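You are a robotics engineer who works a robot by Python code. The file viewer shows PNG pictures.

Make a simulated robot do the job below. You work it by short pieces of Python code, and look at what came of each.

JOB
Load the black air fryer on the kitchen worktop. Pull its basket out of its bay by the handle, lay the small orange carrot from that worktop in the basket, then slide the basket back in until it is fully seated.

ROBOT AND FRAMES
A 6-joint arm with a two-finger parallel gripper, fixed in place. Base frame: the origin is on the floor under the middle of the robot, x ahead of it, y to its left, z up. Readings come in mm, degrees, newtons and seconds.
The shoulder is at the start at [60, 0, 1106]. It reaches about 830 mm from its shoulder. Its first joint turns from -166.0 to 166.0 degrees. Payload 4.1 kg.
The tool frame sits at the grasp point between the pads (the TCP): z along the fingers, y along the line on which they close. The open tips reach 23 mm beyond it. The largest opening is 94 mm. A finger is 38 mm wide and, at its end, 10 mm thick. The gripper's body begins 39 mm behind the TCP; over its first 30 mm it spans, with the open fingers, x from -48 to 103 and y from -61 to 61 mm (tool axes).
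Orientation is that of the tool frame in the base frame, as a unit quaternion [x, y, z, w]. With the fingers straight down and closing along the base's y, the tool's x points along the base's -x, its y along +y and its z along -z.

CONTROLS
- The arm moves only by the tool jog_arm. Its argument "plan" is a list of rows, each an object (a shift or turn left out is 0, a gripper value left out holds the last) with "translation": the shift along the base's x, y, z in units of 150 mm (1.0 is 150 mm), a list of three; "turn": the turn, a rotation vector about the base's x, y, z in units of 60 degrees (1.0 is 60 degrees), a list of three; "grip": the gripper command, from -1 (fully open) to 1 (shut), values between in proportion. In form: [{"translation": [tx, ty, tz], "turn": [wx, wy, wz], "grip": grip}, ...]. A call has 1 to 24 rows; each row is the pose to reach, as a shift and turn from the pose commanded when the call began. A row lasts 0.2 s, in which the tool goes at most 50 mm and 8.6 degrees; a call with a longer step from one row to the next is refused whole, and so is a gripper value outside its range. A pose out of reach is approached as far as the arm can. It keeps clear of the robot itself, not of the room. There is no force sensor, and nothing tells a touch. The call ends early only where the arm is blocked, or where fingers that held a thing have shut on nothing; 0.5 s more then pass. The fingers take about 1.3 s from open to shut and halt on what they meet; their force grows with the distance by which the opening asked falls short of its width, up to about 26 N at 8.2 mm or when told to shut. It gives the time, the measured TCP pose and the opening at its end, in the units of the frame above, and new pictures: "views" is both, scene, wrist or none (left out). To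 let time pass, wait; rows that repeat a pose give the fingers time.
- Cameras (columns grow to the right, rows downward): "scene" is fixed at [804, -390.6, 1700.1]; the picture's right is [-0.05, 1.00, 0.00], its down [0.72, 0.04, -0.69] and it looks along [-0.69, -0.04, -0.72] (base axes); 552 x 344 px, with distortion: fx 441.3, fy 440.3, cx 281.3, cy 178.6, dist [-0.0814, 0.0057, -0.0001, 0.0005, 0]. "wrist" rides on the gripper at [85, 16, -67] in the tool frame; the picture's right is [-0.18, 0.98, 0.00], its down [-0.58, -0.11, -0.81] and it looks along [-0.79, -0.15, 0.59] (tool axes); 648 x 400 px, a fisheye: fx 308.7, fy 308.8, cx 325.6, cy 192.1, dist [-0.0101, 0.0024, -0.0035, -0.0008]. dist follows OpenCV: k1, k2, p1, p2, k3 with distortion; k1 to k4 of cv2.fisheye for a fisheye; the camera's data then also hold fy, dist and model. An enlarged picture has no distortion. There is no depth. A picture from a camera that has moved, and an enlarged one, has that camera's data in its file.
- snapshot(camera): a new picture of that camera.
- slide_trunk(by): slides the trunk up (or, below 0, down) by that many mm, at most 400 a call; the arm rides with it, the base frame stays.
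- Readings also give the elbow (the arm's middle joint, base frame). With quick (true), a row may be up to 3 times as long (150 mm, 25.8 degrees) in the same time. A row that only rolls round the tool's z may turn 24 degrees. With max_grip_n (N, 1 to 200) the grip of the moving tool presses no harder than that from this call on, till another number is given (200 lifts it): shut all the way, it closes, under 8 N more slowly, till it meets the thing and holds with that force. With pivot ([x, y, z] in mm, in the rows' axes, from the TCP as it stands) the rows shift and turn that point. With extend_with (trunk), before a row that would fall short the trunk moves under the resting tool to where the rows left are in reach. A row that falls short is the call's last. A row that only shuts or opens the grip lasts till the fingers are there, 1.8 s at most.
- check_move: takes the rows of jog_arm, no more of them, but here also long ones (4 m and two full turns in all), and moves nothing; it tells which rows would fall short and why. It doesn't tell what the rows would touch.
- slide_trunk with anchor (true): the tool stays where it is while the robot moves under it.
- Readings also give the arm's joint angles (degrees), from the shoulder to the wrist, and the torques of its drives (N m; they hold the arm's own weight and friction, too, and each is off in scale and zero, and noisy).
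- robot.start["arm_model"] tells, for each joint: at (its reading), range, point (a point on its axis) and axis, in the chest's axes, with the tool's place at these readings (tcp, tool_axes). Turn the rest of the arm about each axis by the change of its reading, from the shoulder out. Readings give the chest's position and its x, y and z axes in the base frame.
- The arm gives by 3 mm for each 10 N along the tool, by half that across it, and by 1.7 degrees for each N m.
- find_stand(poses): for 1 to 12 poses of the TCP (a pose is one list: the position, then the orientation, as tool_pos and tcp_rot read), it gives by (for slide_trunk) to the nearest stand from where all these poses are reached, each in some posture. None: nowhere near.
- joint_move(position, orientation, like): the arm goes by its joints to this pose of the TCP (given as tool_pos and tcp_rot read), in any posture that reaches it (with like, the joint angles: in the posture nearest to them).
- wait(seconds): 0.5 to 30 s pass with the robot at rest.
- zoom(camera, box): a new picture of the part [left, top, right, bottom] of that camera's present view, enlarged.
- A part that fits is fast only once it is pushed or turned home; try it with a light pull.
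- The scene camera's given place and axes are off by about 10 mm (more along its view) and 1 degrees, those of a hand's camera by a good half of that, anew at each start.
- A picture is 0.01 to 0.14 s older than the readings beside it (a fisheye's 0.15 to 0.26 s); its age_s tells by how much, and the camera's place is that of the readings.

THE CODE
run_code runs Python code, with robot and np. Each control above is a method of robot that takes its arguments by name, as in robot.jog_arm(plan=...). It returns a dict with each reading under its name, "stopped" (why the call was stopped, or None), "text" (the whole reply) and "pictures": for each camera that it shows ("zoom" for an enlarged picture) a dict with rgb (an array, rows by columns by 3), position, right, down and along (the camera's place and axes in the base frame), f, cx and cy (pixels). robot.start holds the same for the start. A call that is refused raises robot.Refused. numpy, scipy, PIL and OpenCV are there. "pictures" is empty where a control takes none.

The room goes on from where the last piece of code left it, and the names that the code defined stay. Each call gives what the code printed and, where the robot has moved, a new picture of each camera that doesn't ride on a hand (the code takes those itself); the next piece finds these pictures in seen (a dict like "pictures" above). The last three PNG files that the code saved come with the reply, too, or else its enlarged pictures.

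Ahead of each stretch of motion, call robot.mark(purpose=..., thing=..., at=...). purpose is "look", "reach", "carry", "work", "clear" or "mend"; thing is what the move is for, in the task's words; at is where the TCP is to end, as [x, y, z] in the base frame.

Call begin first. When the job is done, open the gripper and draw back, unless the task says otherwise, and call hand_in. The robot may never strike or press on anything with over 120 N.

Request:
begin()

```text
The code runs in /workdir/runs/start0.
time: 0.0
tool_pos: [134.7, -422.6, 1169.0]
tcp_rot: [0.0, 1.0, 0.0, 0.0]
width: 93.8
joint angles: [80.0, 11.1, 0.0, 95.2, 0.0, 73.7, -80.0]
joint torques: [0.22, -12.04, -0.03, -7.65, 0.0, -0.07, 0.0]
elbow: [78.6, -93.6, 1405.1]
trunk travel left (down, up): [-536.0, 54.0]
chest position: [-0.2, 0.3, 1106.5]
chest axes: [[1.0, 0.0, 0.0], [0.0, 1.0, 0.0], [0.0, 0.0, 1.0]]
at 0 s; pictures: scene
```

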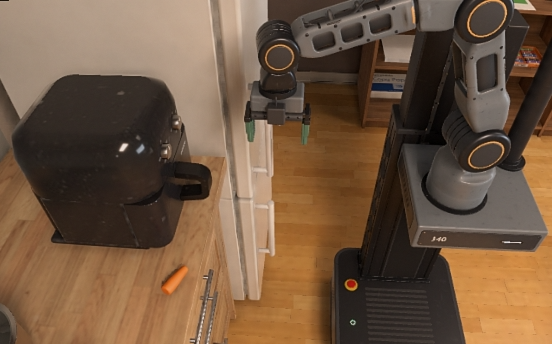

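```python
import numpy as np, cv2, json
from PIL import Image
s=robot.start
for k,v in s.items():
    if k!='pictures': print(k,v)
for k,v in s['pictures'].items():
    print(k,{a:b for a,b in v.items() if a!='rgb'})
w=robot.snapshot(camera='wrist')
print(w['text'])
W0=w['pictures']['wrist']
print({a:b for a,b in W0.items() if a!='rgb'})
Image.fromarray(W0['rgb']).resize((1296,800),Image.LANCZOS).save('w0.png')
S0=s['pictures']['scene']
Image.fromarray(S0['rgb']).resize((1656,1032),Image.LANCZOS).save('s0.png')
z=robot.zoom(camera='scene',box=[110,100,260,250])
Z0=z['pictures']['zoom']
print(z['text'],{a:b for a,b in Z0.items() if a!='rgb'},Z0['rgb'].shape)
Image.fromarray(Z0['rgb']).save('z0.png')
```

```text
stopped None
text time: 0.0
tool_pos: [134.7, -422.6, 1169.0]
tcp_rot: [0.0, 1.0, 0.0, 0.0]
width: 93.8
joint angles: [80.0, 11.1, 0.0, 95.2, 0.0, 73.7, -80.0]
joint torques: [0.22, -12.04, -0.03, -7.65, 0.0, -0.07, 0.0]
elbow: [78.6, -93.6, 1405.1]
trunk travel left (down, up): [-536.0, 54.0]
chest position: [-0.2, 0.3, 1106.5]
chest axes: [[1.0, 0.0, 0.0], [0.0, 1.0, 0.0], [0.0, 0.0, 1.0]]
time 0.0
tool_pos [134.7, -422.6, 1169.0]
tcp_rot [0.0, 1.0, 0.0, 0.0]
width 93.8
joint angles [80.0, 11.1, 0.0, 95.2, 0.0, 73.7, -80.0]
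joint torques [0.22, -12.04, -0.03, -7.65, 0.0, -0.07, 0.0]
elbow [78.6, -93.6, 1405.1]
trunk travel left (down, up) [-536.0, 54.0]
chest position [-0.2, 0.3, 1106.5]
chest axes [[1.0, 0.0, 0.0], [0.0, 1.0, 0.0], [0.0, 0.0, 1.0]]
arm_model {'at': [80.01, 11.12, 0.0, 95.22, 0.0, 73.65, -80.02], 'range': [[-164.0, 164.0], [-84.0, 118.0], [0.0, 0.0], [2.0, 147.0], [-164.0, 164.0], [-115.0, 115.0], [-172.0, 172.0]], 'point': [[60.0, 0.0, -160.8], [60.0, 0.0, 0.1], [63.2, -17.8, 92.0], [76.7, -94.3, 299.4], [96.4, -206.2, 303.8], [134.5, -422.7, 239.4], [134.5, -422.7, 169.4]], 'axis': [[0.0, 0.0, -1.0], [0.9849, 0.1734, 0.0], [0.0, 0.0, 0.0], [0.9849, 0.1734, 0.0], [0.1664, -0.9451, -0.2814], [0.9848, 0.1734, -0.0001], [-0.0001, -0.0001, -1.0]], 'slides': [False, False, False, False, False, False, False], 'tcp': [134.5, -422.7, 62.4], 'tool_axes': [[-1.0, -0.0001, 0.0001], [-0.0001, 1.0, -0.0001], [-0.0001, -0.0001, -1.0]]}
scene {'position': array([ 804. , -390.6, 1700.1]), 'right': array([-0.0539,  0.9985,  0.    ]), 'down': array([ 0.723 ,  0.0391, -0.6898]), 'along': array([-0.6888, -0.0372, -0.724 ]), 'f': 441.3, 'cx': 281.3, 'cy': 178.6, 'fy': 440.3, 'dist': array([-0.0814,  0.0057, -0.0001,  0.0005,  0.    ]), 'model': 'radial', 'age_s': 0.043}
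wrist {'position': array([  50.2, -407.1, 1235.4]), 'right': array([1.841e-01, 9.829e-01, 2.000e-04]), 'down': array([ 0.5831, -0.1093,  0.805 ]), 'along': array([ 0.7912, -0.148 , -0.5933]), 'f': 308.7, 'cx': 325.6, 'cy': 192.1, 'fy': 308.8, 'dist': array([-0.0101,  0.0024, -0.0035, -0.0008]), 'model': 'fisheye', 'age_s': 0.222}
taken
{'position': array([  50.2, -407.1, 1235.4]), 'right': array([1.841e-01, 9.829e-01, 2.000e-04]), 'down': array([ 0.5831, -0.1093,  0.805 ]), 'along': array([ 0.7912, -0.148 , -0.5933]), 'f': 308.7, 'cx': 325.6, 'cy': 192.1, 'fy': 308.8, 'dist': array([-0.0101,  0.0024, -0.0035, -0.0008]), 'model': 'fisheye', 'age_s': 0.222}
2.27 times; it has an f, cx and cy of its own {'position': array([ 804. , -390.6, 1700.1]), 'right': array([-0.0539,  0.9985,  0.    ]), 'down': array([ 0.723 ,  0.0391, -0.6898]), 'along': array([-0.6888, -0.0372, -0.724 ]), 'f': 1001.8, 'cx': 497.6, 'cy': 181.6, 'age_s': 0.043} (347, 552, 3)
at 0 s; pictures: w0.png, s0.png, z0.png
```

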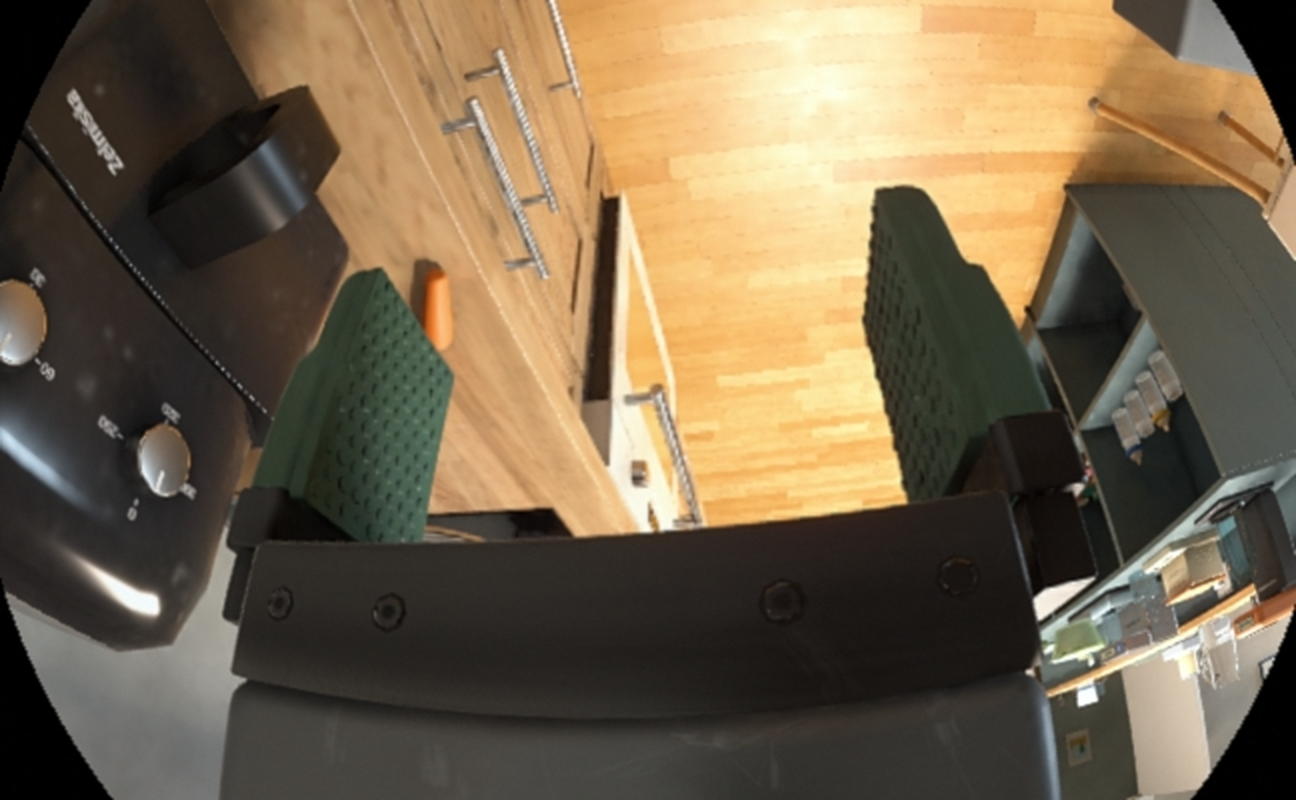

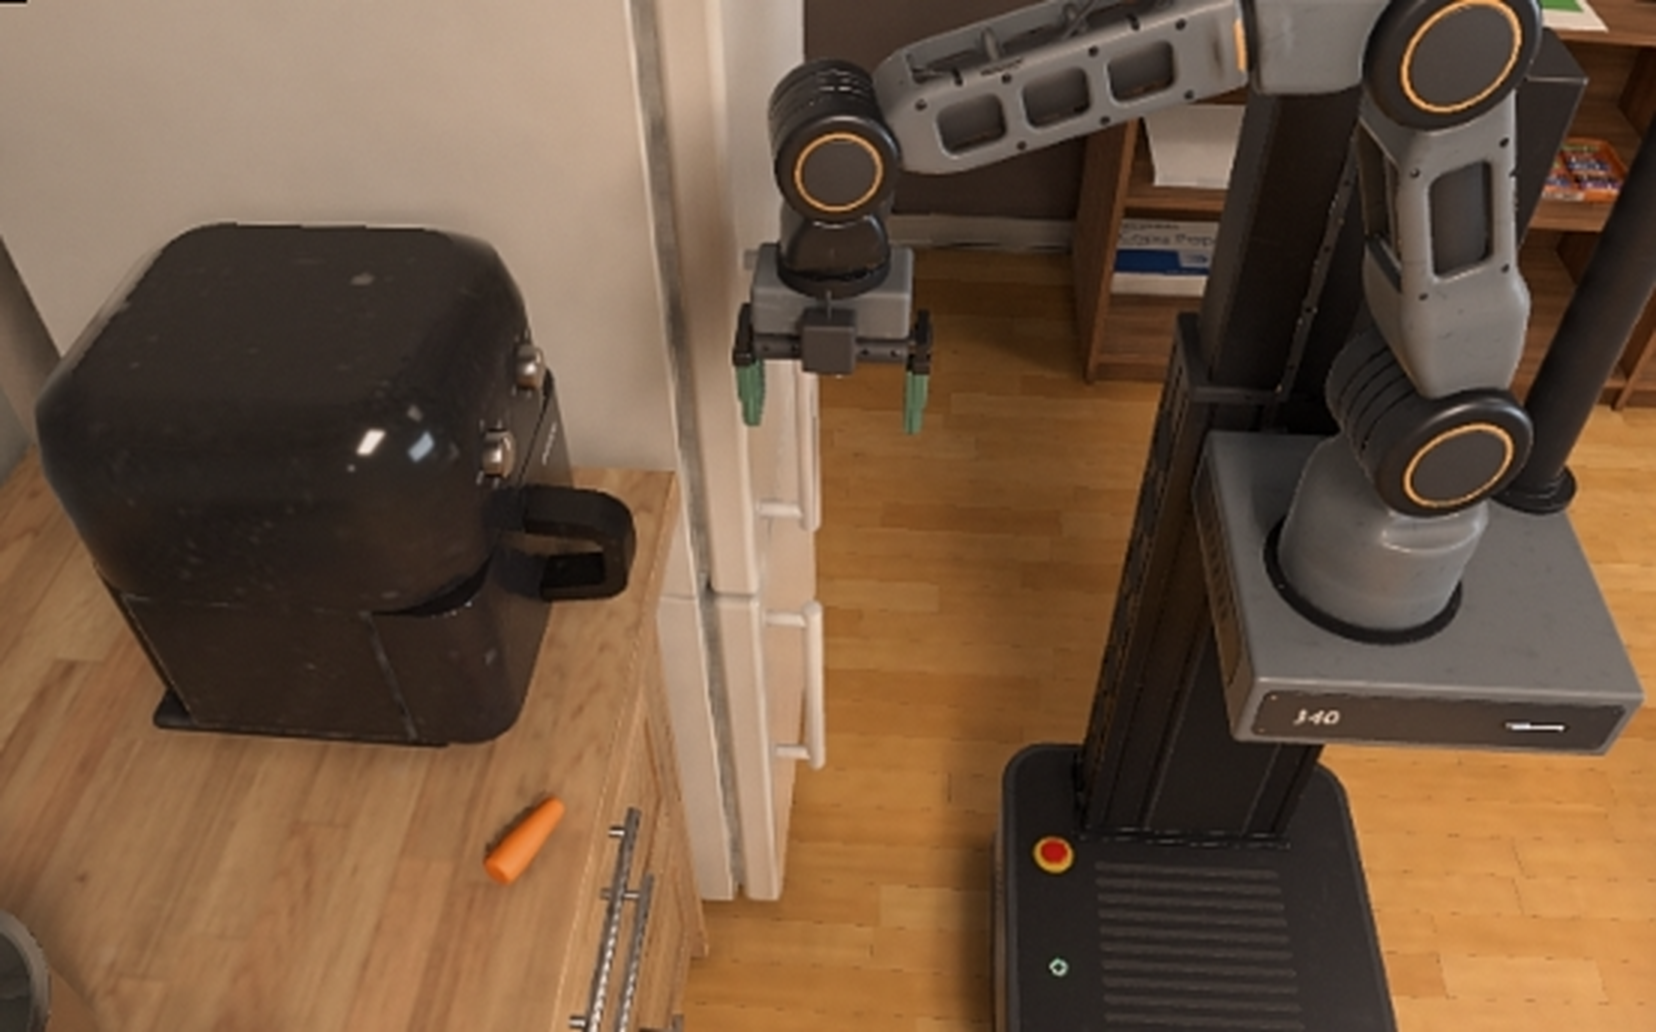

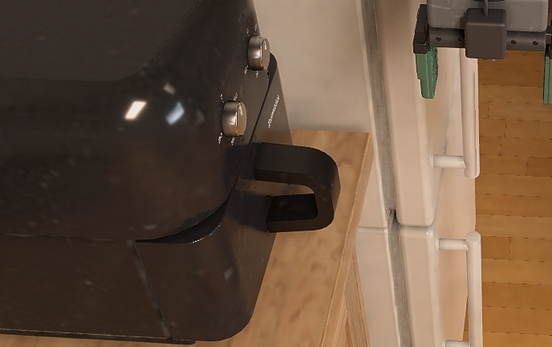

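```python
def zoom(cam,box,name,scale=2,gamma=1.0):
    z=robot.zoom(camera=cam,box=box); Z=z['pictures']['zoom']
    im=Z['rgb'].astype(float)/255
    im=(im**gamma*255).astype(np.uint8)
    Image.fromarray(im).resize((im.shape[1]*scale,im.shape[0]*scale),Image.LANCZOS).save(name)
    print(name,z['text'],Z['rgb'].shape,{a:b for a,b in Z.items() if a!='rgb'})
    return Z
Z1=zoom('scene',[140,105,230,215],'z1.png',gamma=0.6)
Z2=zoom('wrist',[0,20,240,270],'z2.png',gamma=0.7)
Z3=zoom('scene',[140,250,230,310],'z3.png')
```

```text
z1.png 3.11 times; it has an f, cx and cy of its own (347, 552, 3) {'position': array([ 804. , -390.6, 1700.1]), 'right': array([-0.0539,  0.9985,  0.    ]), 'down': array([ 0.723 ,  0.0391, -0.6898]), 'along': array([-0.6888, -0.0372, -0.724 ]), 'f': 1373.5, 'cx': 578.1, 'cy': 231.9, 'age_s': 0.043}
z2.png 0.81 times; it has an f, cx and cy of its own (648, 648, 3) {'position': array([  50.2, -407.1, 1235.4]), 'right': array([1.841e-01, 9.829e-01, 2.000e-04]), 'down': array([ 0.5831, -0.1093,  0.805 ]), 'along': array([ 0.7912, -0.148 , -0.5933]), 'f': 248.7, 'cx': 533.3, 'cy': 533.3, 'age_s': 0.222}
z3.png 5.58 times; it has an f, cx and cy of its own (347, 552, 3) {'position': array([ 804. , -390.6, 1700.1]), 'right': array([-0.0539,  0.9985,  0.    ]), 'down': array([ 0.723 ,  0.0391, -0.6898]), 'along': array([-0.6888, -0.0372, -0.724 ]), 'f': 2462.3, 'cx': 820.4, 'cy': -400.6, 'age_s': 0.043}
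at 0 s; pictures: z1.png, z2.png, z3.png
```

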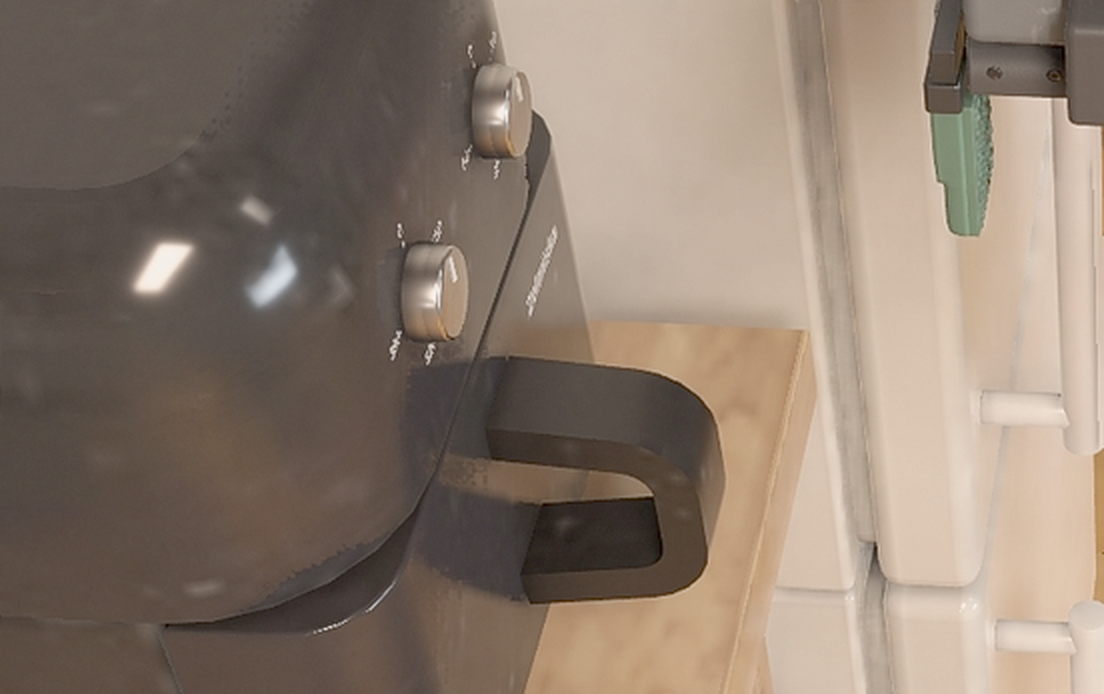

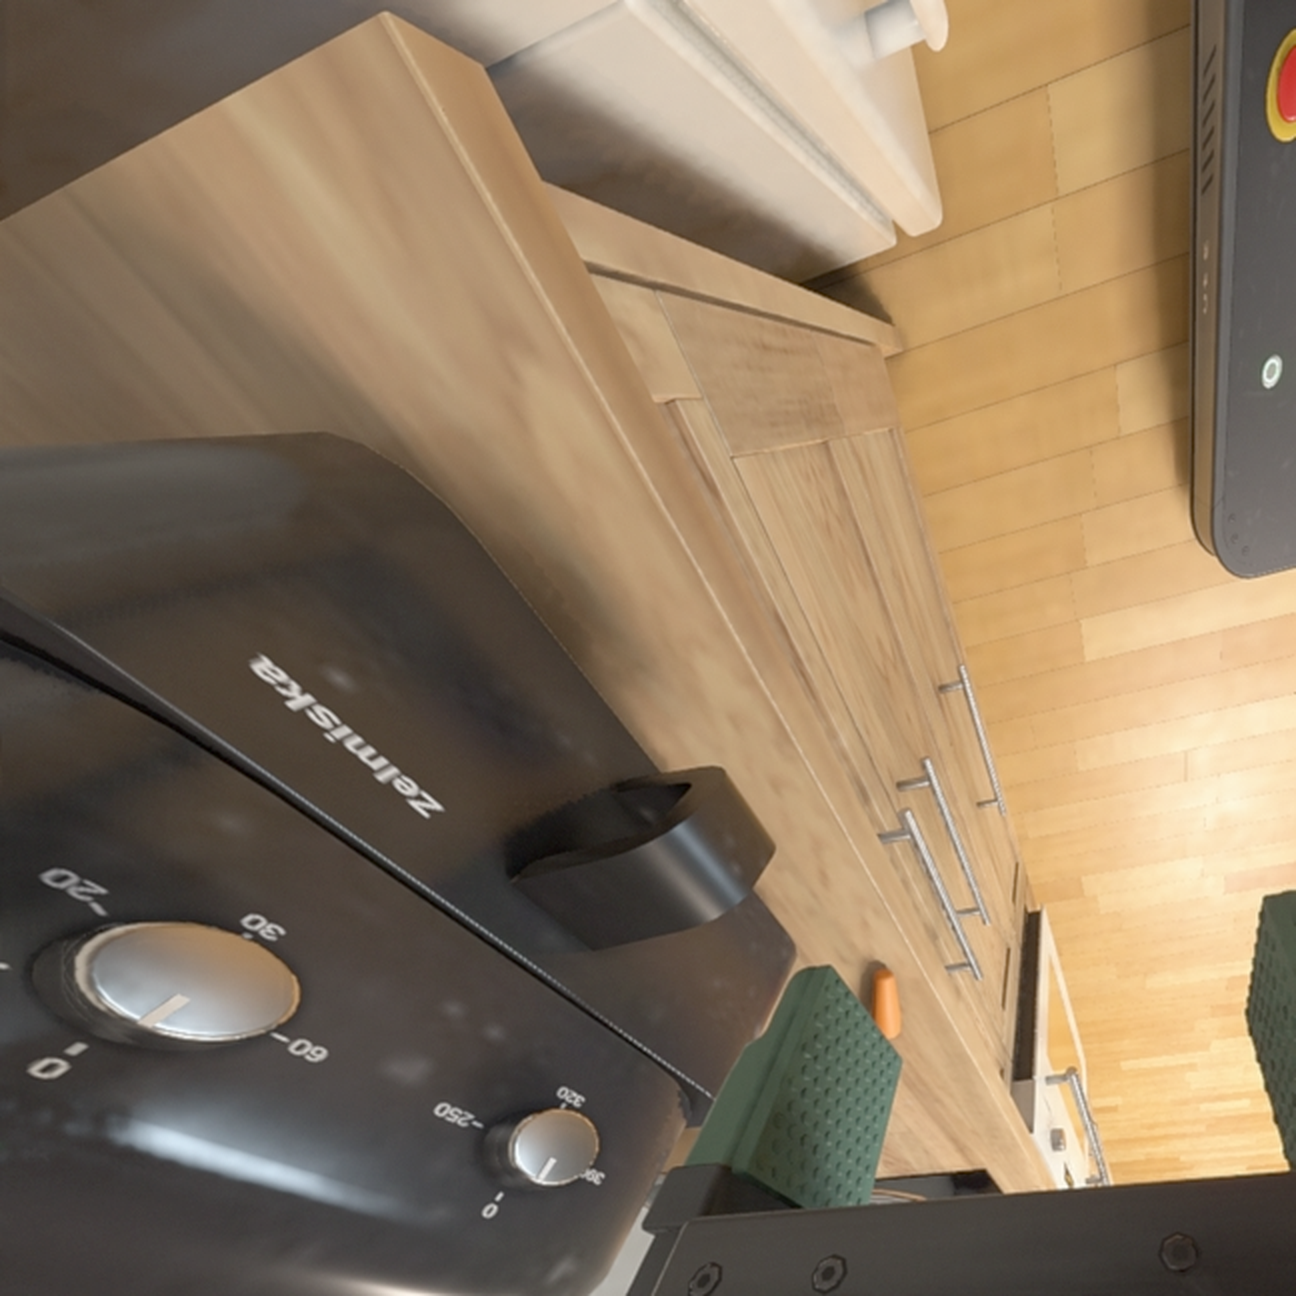

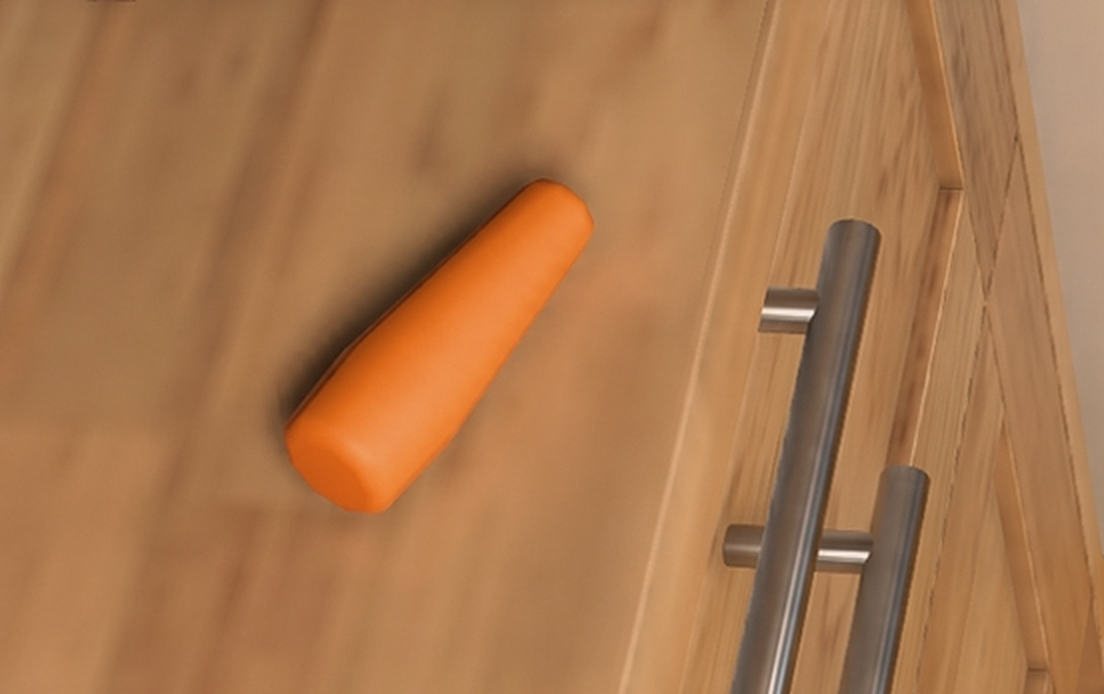

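```python
from scipy.spatial.transform import Rotation as R
from scipy.optimize import least_squares
def ray(P,u,v):
    fx=P['f']; fy=P.get('fy',fx)
    K=np.array([[fx,0,P['cx']],[0,fy,P['cy']],[0,0,1.]])
    pt=np.array([[[u,v]]],float)
    m=P.get('model')
    if m=='fisheye':
        x=(u-P['cx'])/fx; y=(v-P['cy'])/fy; rd=np.hypot(x,y); th=rd; k=P['dist']
        for _ in range(20): th=rd/(1+k[0]*th**2+k[1]*th**4+k[2]*th**6+k[3]*th**8)
        c=np.array([np.sin(th)*x/max(rd,1e-9),np.sin(th)*y/max(rd,1e-9),np.cos(th)])
    elif m=='radial':
        x,y=cv2.undistortPoints(pt,K,np.array(P['dist']))[0,0]; c=np.array([x,y,1])
    else: c=np.array([(u-P['cx'])/fx,(v-P['cy'])/fy,1])
    d=c[0]*np.array(P['right'])+c[1]*np.array(P['down'])+c[2]*np.array(P['along'])
    return np.array(P['position'],float),d/np.linalg.norm(d)
def proj(P,X):
    X=np.array(X,float)-P['position']
    c=np.array([X@P['right'],X@P['down'],X@P['along']])
    fx=P['f']; fy=P.get('fy',fx); m=P.get('model')
    if m=='fisheye':
        r=np.hypot(c[0],c[1]); th=np.arctan2(r,c[2]); k=P['dist']
        rd=th*(1+k[0]*th**2+k[1]*th**4+k[2]*th**6+k[3]*th**8)
        x,y=c[0]/r*rd,c[1]/r*rd
    else:
        x,y=c[0]/c[2],c[1]/c[2]
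        if m=='radial':
            k=P['dist']; r2=x*x+y*y; g=1+k[0]*r2+k[1]*r2*r2
            x,y=x*g+2*k[2]*x*y+k[3]*(r2+2*x*x),y*g+k[2]*(r2+2*y*y)+2*k[3]*x*y
    return np.array([fx*x+P['cx'],fy*y+P['cy']])
def tri(*rays):
    A=np.zeros((3,3));b=np.zeros(3)
    for o,d in rays:
        M=np.eye(3)-np.outer(d,d);A+=M;b+=M@o
    X=np.linalg.solve(A,b)
    return X.round(1),[round(float(np.linalg.norm(np.cross(X-o,d))),1) for o,d in rays]
def r2(P,u,v,s=2): return ray(P,(u+.5)/s-.5,(v+.5)/s-.5)
def onz(r,z): o,d=r; return (o+d*(z-o[2])/d[2]).round(1)
print('corner',tri(r2(Z1,807,331),r2(Z2,385,13)))
print('knob far',tri(r2(Z1,518,112),r2(Z2,195,980)))
print('knob near',tri(r2(Z1,453,292),r2(Z2,558,1147)))
print('Z',tri(r2(Z1,531,308),r2(Z2,428,806)))
print('a',tri(r2(Z1,554,232),r2(Z2,265,668)))
print('handle root far top',tri(r2(Z1,506,357),r2(Z2,512,880)))
print('handle root near top',tri(r2(Z1,487,427),r2(Z2,594,950)))
print('carrot tip',tri(r2(Z3,565,205),r2(Z2,882,972)))
print('bar end',tri(r2(Z3,855,228),r2(Z2,907,813)))
print('bar end2',tri(r2(Z3,905,473),r2(Z2,927,761)))
print('power',tri(r2(S0,1058,967,3),r2(Z2,1272,371)))
print('fingers', proj(S0,[134.7,-422.6-52,1146])*3,proj(S0,[134.7,-422.6+52,1146])*3)
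Z4=zoom('wrist',[60,30,180,145],'z4.png',gamma=0.6)
Z5=zoom('scene',[230,75,325,150],'z5.png',gamma=0.8)
Z6=zoom('scene',[30,170,200,260],'z6.png',gamma=0.6)
```

```text
corner (array([ -53.9, -594.6,  880.1]), [7.3, 7.3])
knob far (array([ 102.7, -643.1, 1132.4]), [10.1, 10.1])
knob near (array([ 196.3, -642.7, 1134.8]), [7.9, 7.9])
Z (array([ 100.7, -655.9, 1038.7]), [8.8, 8.8])
a (array([  58.3, -656.3, 1037.6]), [9.0, 9.0])
handle root far top (array([ 130.6, -657.1, 1041.3]), [7.1, 7.1])
handle root near top (array([ 167.4, -655.1, 1043.8]), [7.0, 7.0])
carrot tip (array([ 317.8, -620. ,  907.9]), [2.7, 2.7])
bar end (array([ 245.3, -590.1,  783.9]), [0.6, 0.6])
bar end2 (array([ 244.9, -590.2,  678.2]), [0.1, 0.1])
power (array([  81.6, -168.2,  208.4]), [5.8, 5.8])
fingers [770.88869696 375.796119  ] [929.92687475 381.28744225]
z4.png 2.39 times; it has an f, cx and cy of its own (648, 648, 3) {'position': array([  50.2, -407.1, 1235.4]), 'right': array([1.841e-01, 9.829e-01, 2.000e-04]), 'down': array([ 0.5831, -0.1093,  0.805 ]), 'along': array([ 0.7912, -0.148 , -0.5933]), 'f': 739.3, 'cx': 1029.3, 'cy': 699.5, 'age_s': 0.222}
z5.png 4.58 times; it has an f, cx and cy of its own (347, 552, 3) {'position': array([ 804. , -390.6, 1700.1]), 'right': array([-0.0539,  0.9985,  0.    ]), 'down': array([ 0.723 ,  0.0391, -0.6898]), 'along': array([-0.6888, -0.0372, -0.724 ]), 'f': 2020.7, 'cx': 293.4, 'cy': 478.0, 'age_s': 0.043}
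z6.png 3.10 times; it has an f, cx and cy of its own (347, 552, 3) {'position': array([ 804. , -390.6, 1700.1]), 'right': array([-0.0539,  0.9985,  0.    ]), 'down': array([ 0.723 ,  0.0391, -0.6898]), 'along': array([-0.6888, -0.0372, -0.724 ]), 'f': 1369.8, 'cx': 805.0, 'cy': 56.3, 'age_s': 0.043}
at 0 s; pictures: z4.png, z5.png, z6.png
```

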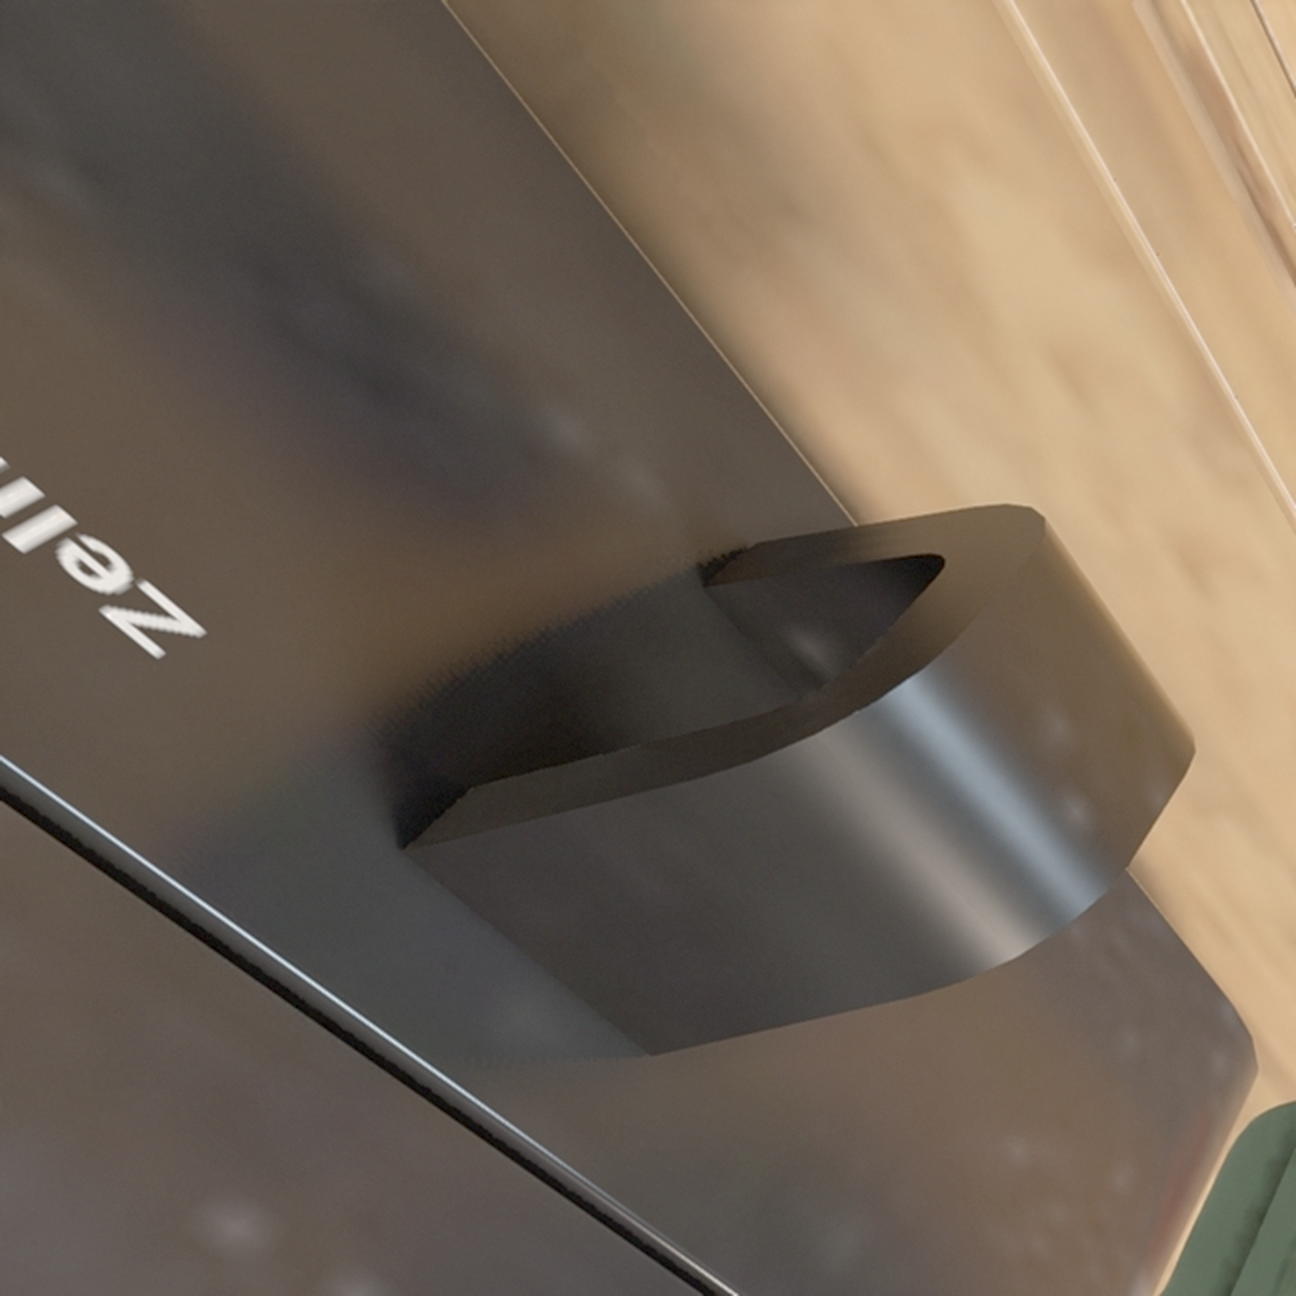

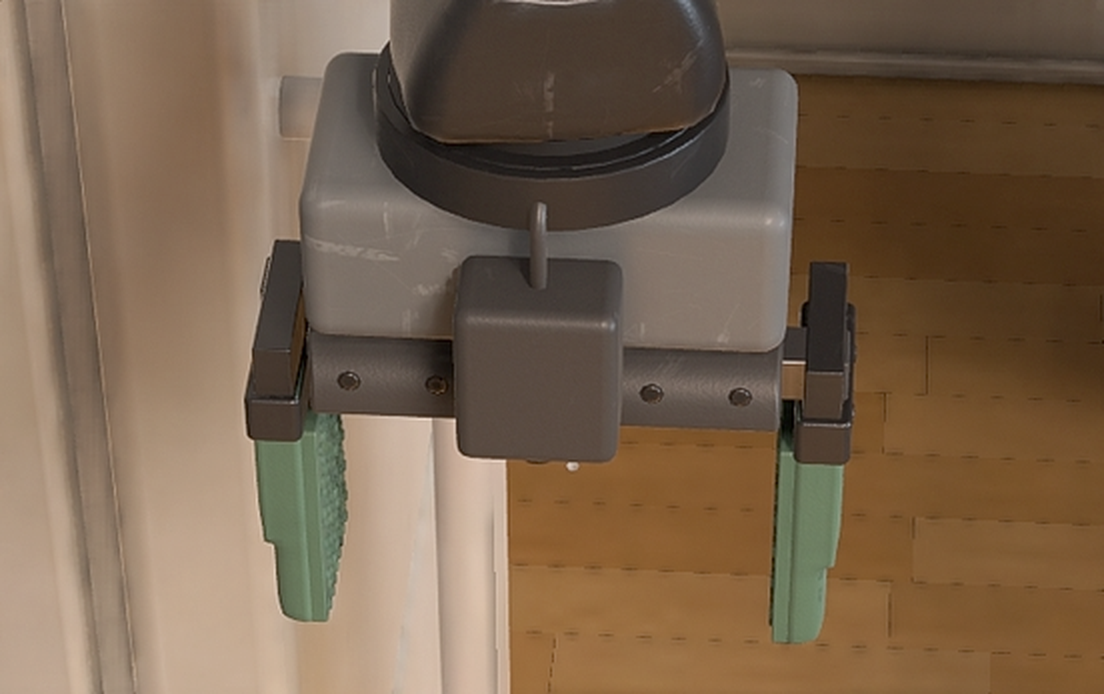

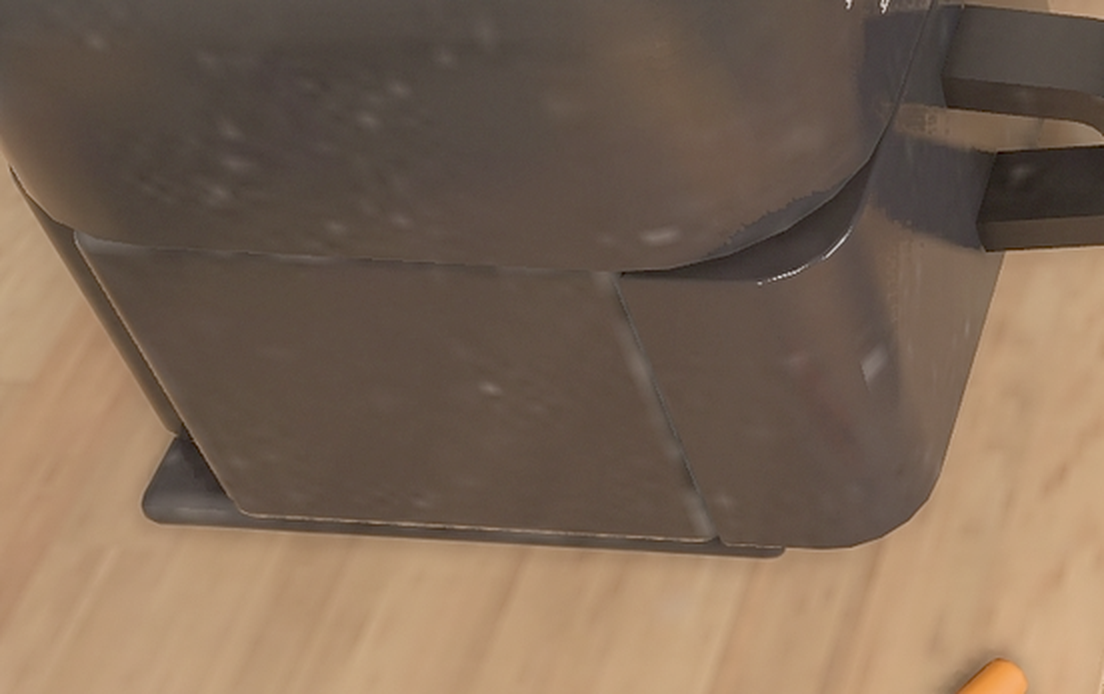

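```python
Z7=zoom('wrist',[110,110,270,290],'z7.png',gamma=0.7)
Z8=zoom('wrist',[400,80,560,270],'z8.png',gamma=0.7)
Z9=zoom('scene',[170,140,330,330],'z9.png',scale=3)
for Z in (Z7,Z8):
    for sy in (-1,1):
        print([ (proj(Z,[134.7+dx,-422.6+sy*46.9,1169-dz])*2).round() for dx,dz in [(0,23),(0,0),(-19,0),(19,0)]])
```

```text
z7.png 2.86 times; it has an f, cx and cy of its own (648, 648, 3) {'position': array([  50.2, -407.1, 1235.4]), 'right': array([1.841e-01, 9.829e-01, 2.000e-04]), 'down': array([ 0.5831, -0.1093,  0.805 ]), 'along': array([ 0.7912, -0.148 , -0.5933]), 'f': 882.2, 'cx': 795.1, 'cy': 293.1, 'age_s': 0.222}
z8.png 2.57 times; it has an f, cx and cy of its own (648, 648, 3) {'position': array([  50.2, -407.1, 1235.4]), 'right': array([1.841e-01, 9.829e-01, 2.000e-04]), 'down': array([ 0.5831, -0.1093,  0.805 ]), 'along': array([ 0.7912, -0.148 , -0.5933]), 'f': 793.0, 'cx': -179.2, 'cy': 387.4, 'age_s': 0.222}
z9.png 1.80 times; it has an f, cx and cy of its own (347, 552, 3) {'position': array([ 804. , -390.6, 1700.1]), 'right': array([-0.0539,  0.9985,  0.    ]), 'down': array([ 0.723 ,  0.0391, -0.6898]), 'along': array([-0.6888, -0.0372, -0.724 ]), 'f': 792.6, 'cx': 333.3, 'cy': 69.8, 'age_s': 0.043}
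[array([964., 369.]), array([891., 627.]), array([724., 438.]), array([1018.,  772.])]
[array([2301.,  186.]), array([2396.,  454.]), array([2465.,  205.]), array([2345.,  639.])]
[array([-921.,  580.]), array([-987.,  811.]), array([-1137.,   642.]), array([-872.,  942.])]
[array([280., 415.]), array([366., 656.]), array([428., 432.]), array([320., 822.])]
at 0 s; pictures: z7.png, z8.png, z9.png
```

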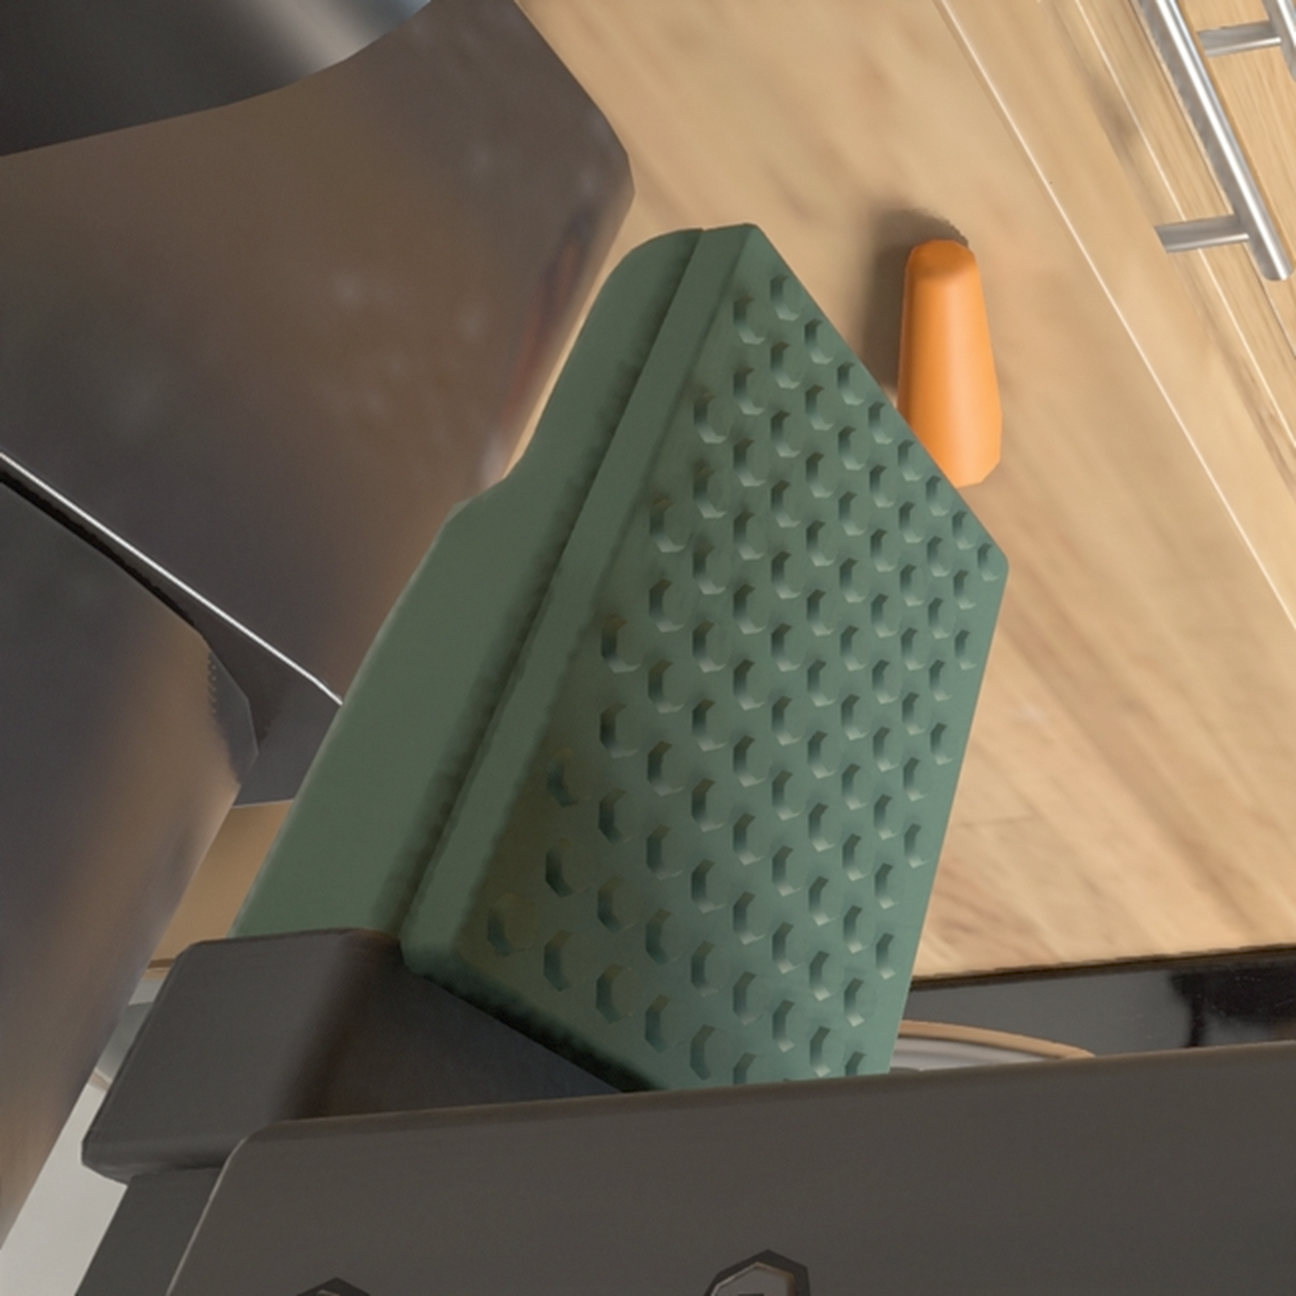

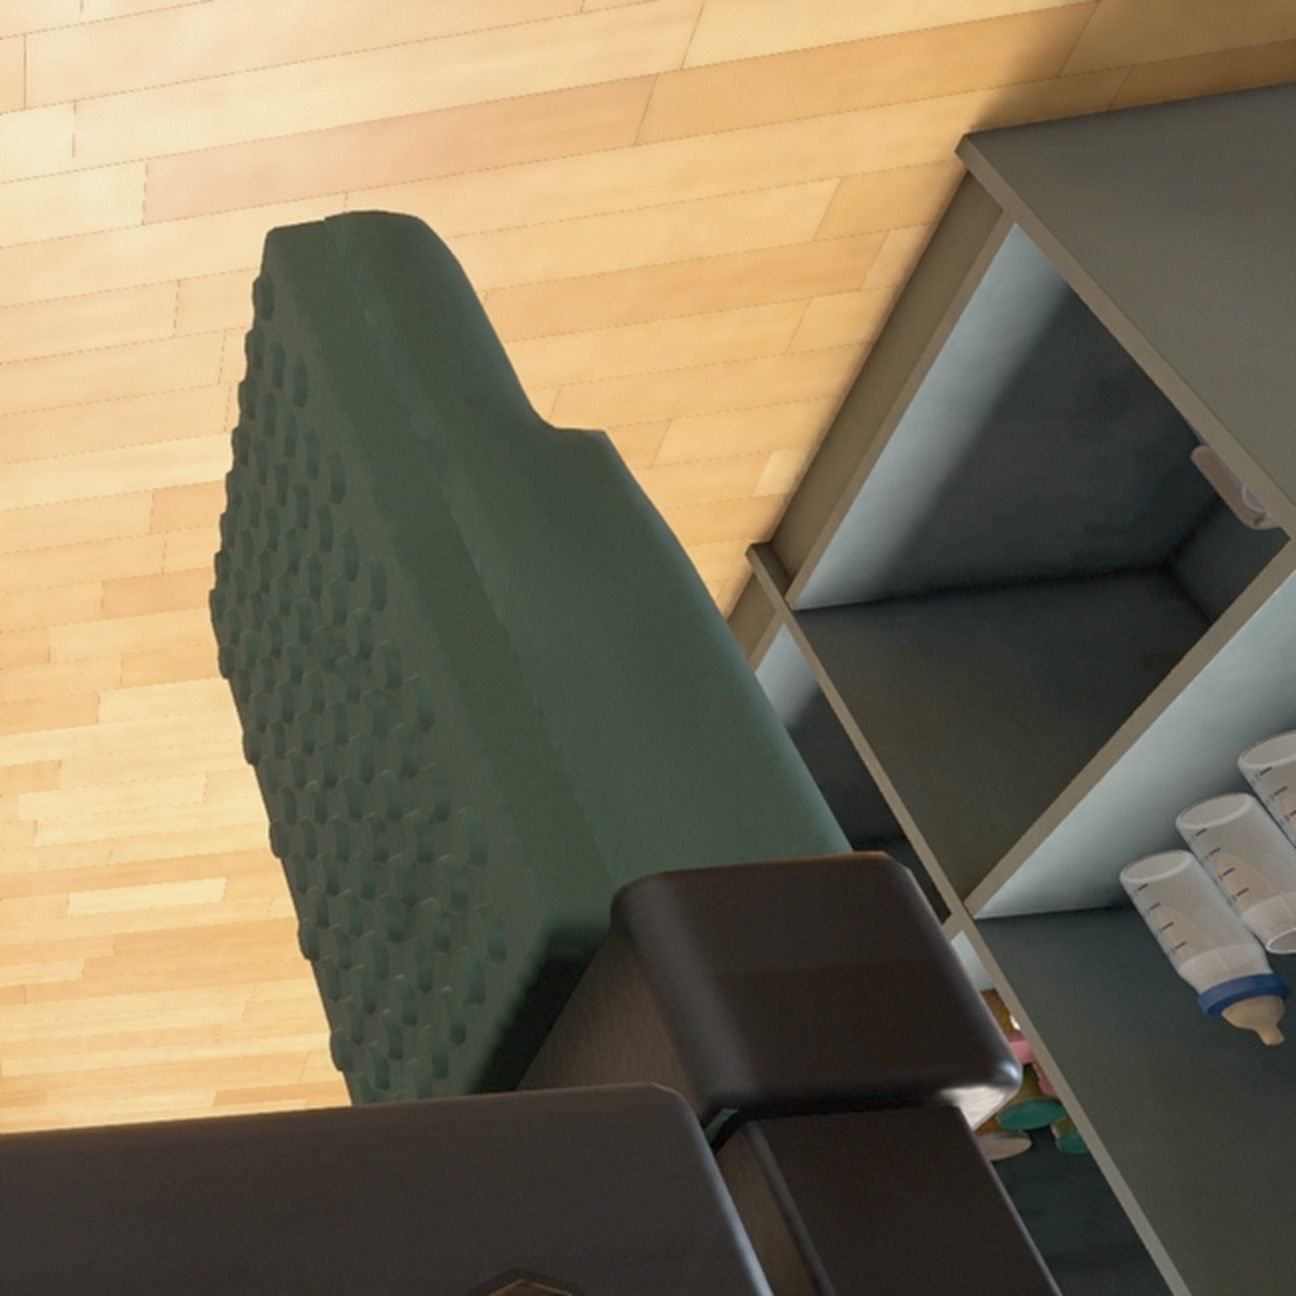

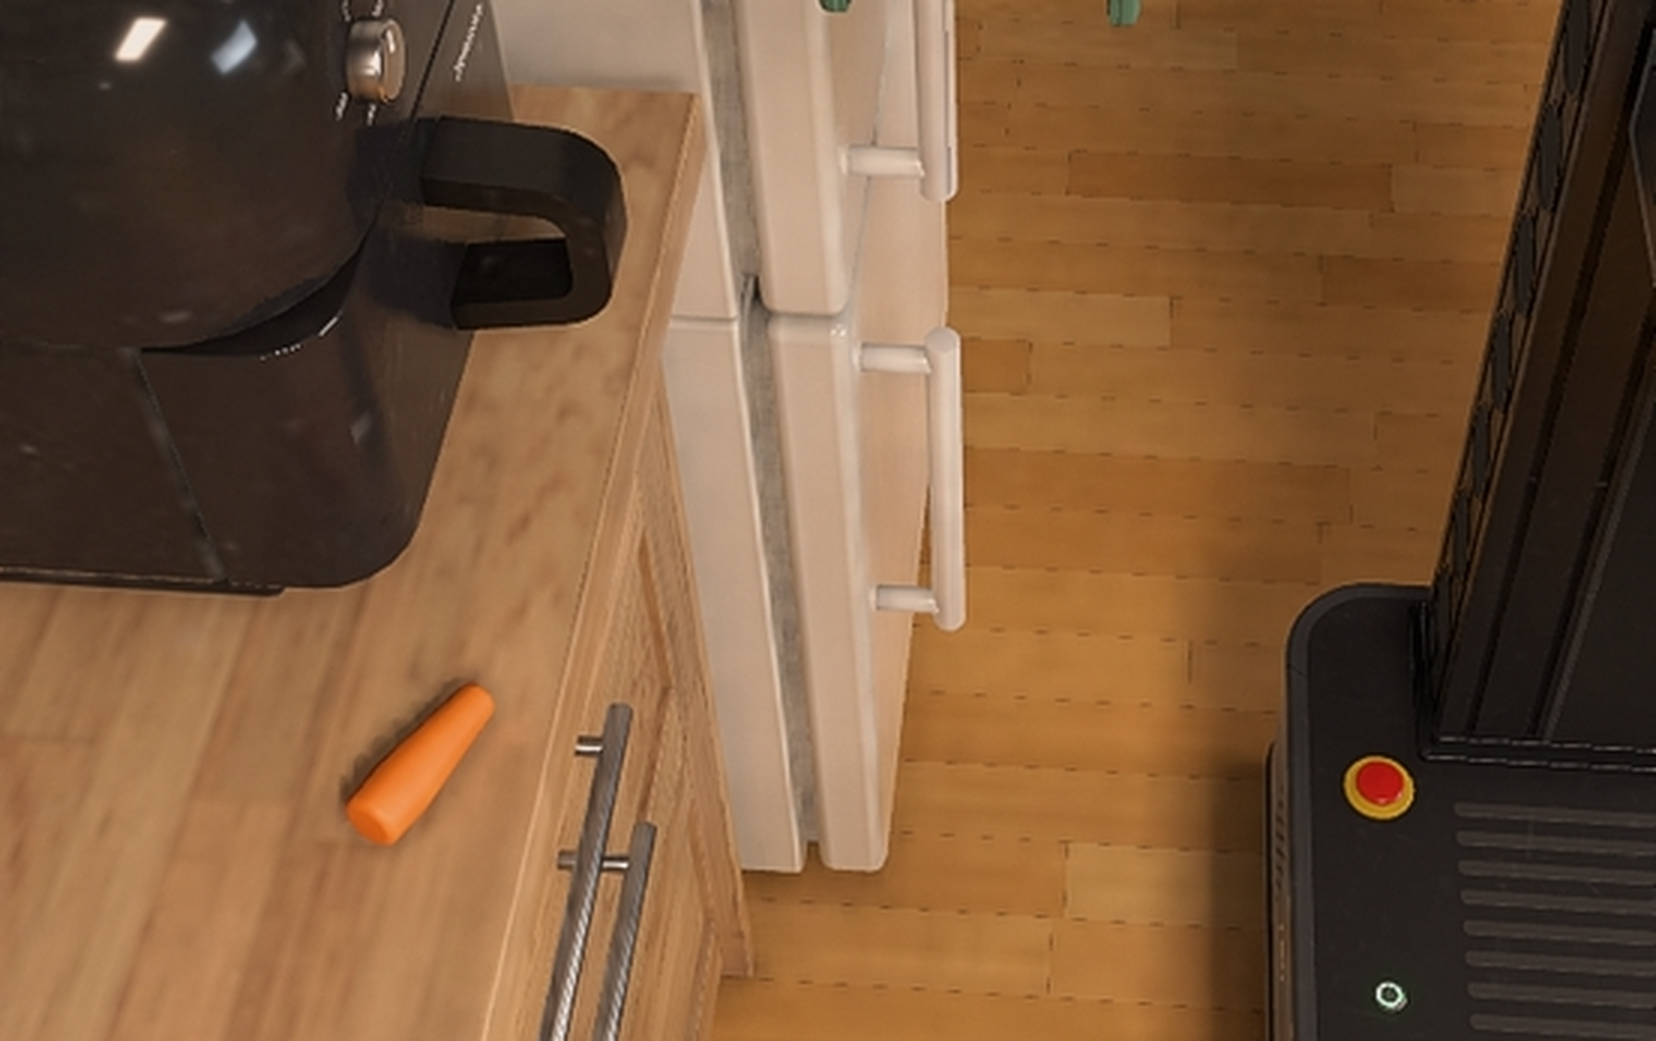

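```python
T0=(np.array(s['tool_pos']),R.from_quat(s['tcp_rot']))
def iss(P): return abs(P['position'][2]-1700.1)<1
def corr(P,c=None):
    c=CAL if c is None else c
    p=c[:6] if iss(P) else c[6:12]
    B=np.array([P['right'],P['down'],P['along']],float).T
    B2=B@R.from_rotvec(np.radians(p[3:])).as_matrix()
    Q=dict(P);Q['position']=np.array(P['position'])+B@p[:3]
    Q['right'],Q['down'],Q['along']=B2.T
    return Q
def rc(P,u,v,s=2,c=None): return r2(corr(P,c),u,v,s)
def pc(P,X,s=2): return ((proj(corr(P),X)+.5)*s-.5).round(1)
PTS={
'corner':[(Z1,807,331,2),(Z2,385,13,2)],
'knobf':[(Z1,518,112,2),(Z2,195,980,2)],
'knobn':[(Z1,453,292,2),(Z2,558,1147,2)],
'hrf':[(Z1,506,357,2),(Z4,404,848,2)],
'hrn':[(Z1,487,427,2),(Z4,652,1054,2)],
'bar1':[(Z3,855,228,2),(Z2,907,813,2)],
'bar2':[(Z3,905,473,2),(Z2,927,761,2)],
'power':[(Z9,1390,996,3),(Z2,1272,371,2)],
'cabfoot':[(Z9,752,975,3),(Z2,903,350,2)],
}
# tool-frame features: (picture,u,v,scale,tool pose, sx, y)
FING=[(Z7,752,225,2,T0,1,-46.9),(Z7,1008,568,2,T0,-1,-46.9),(Z8,270,230,2,T0,1,46.9),(Z8,213,610,2,T0,-1,46.9),
      (Z5,328,621,2,T0,-1,-46.9),(Z5,774,641,2,T0,-1,46.9)]
am=s['arm_model'];ch=np.array(s['chest position'])
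LINES=[(S0,838,173,3,np.array(am['point'][5])+ch,np.array(am['axis'][5])),(S0,1462,52,3,np.array(am['point'][3])+ch,np.array(am['axis'][3])),(S0,1460,465,3,np.array(am['point'][1])+ch,np.array(am['axis'][1]))]
EQZ=[('knobf','knobn'),('hrf','hrn')]
def ba(verbose=True):
    global CAL,XP
    names=list(PTS)
    x0=np.concatenate([np.zeros(12),[18]]+[tri(*[r2(*o) for o in PTS[n]])[0] for n in names])
    def ang(r,X):
        o,d=r; e=X-o; return np.cross(e/np.linalg.norm(e),d)
    def f(x):
        c=x[:12];res=[c/np.array([10,10,15,1,1,1,5,5,6,.6,.6,.6]),[(x[12]-18)/1.5]]
        XX={n:x[13+3*i:16+3*i] for i,n in enumerate(names)}
        for n in names:
            for o in PTS[n]: res.append(ang(rc(*o,c=c),XX[n])/(0.001 if iss(o[0]) else 0.003))
        for P,u,v,sc,T,sx,y in FING:
            X=T[0]+T[1].apply([sx*x[12],y,23]); res.append(ang(rc(P,u,v,sc,c),X)/(0.0012 if iss(P) else 0.005))
        for P,u,v,sc,p,a in LINES:
            o,d=rc(P,u,v,sc,c);n=np.cross(d,a);res.append([(p-o)@n/np.linalg.norm(n)/2.5])
        for a,b in EQZ: res.append([(XX[a][2]-XX[b][2])/0.7])
        res.append([XX['cabfoot'][2]/5])
        return np.concatenate(res)
    r=least_squares(f,x0,loss='soft_l1',f_scale=2,x_scale='jac')
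    CAL=r.x[:12];XP={n:r.x[13+3*i:16+3*i] for i,n in enumerate(names)}
    print('cost',r.cost,'cal',CAL.round(2),'a',r.x[12])
    for n in names: print(n,XP[n].round(1),tri(*[rc(*o) for o in PTS[n]])[1])
    for P,u,v,sc,T,sx,y in FING: print((u,v),pc(P,T[0]+T[1].apply([sx*r.x[12],y,23]),sc))
ba()
```

```text
cost 5.927102608179237 cal [ 16.28 -11.21  -8.36   0.62  -0.27  -0.68   4.21  -2.09   2.56   0.44
  -0.17   0.53] a 18.02340645832001
corner [ -49.  -576.6  910.4] [0.1, 0.1]
knobf [  94.6 -631.1 1139.8] [0.0, 0.0]
knobn [ 184.3 -630.7 1139.9] [0.2, 0.2]
hrf [ 122.  -642.9 1052.6] [0.3, 0.3]
hrn [ 157.1 -641.7 1052.8] [0.1, 0.1]
bar1 [ 233.1 -576.5  800.5] [0.3, 0.3]
bar2 [ 232.9 -576.2  697.5] [0.4, 0.4]
power [  76.  -162.9  257.3] [0.6, 0.6]
cabfoot [-3.570e+01 -6.126e+02  4.000e-01] [1.3, 1.3]
(752, 225) [757.2 227.5]
(1008, 568) [1011.3  564.7]
(270, 230) [267.1 226. ]
(213, 610) [213.9 613.3]
(328, 621) [329.2 619.4]
(774, 641) [768.8 640.1]
at 0 s; pictures: none, as the robot has not moved
```

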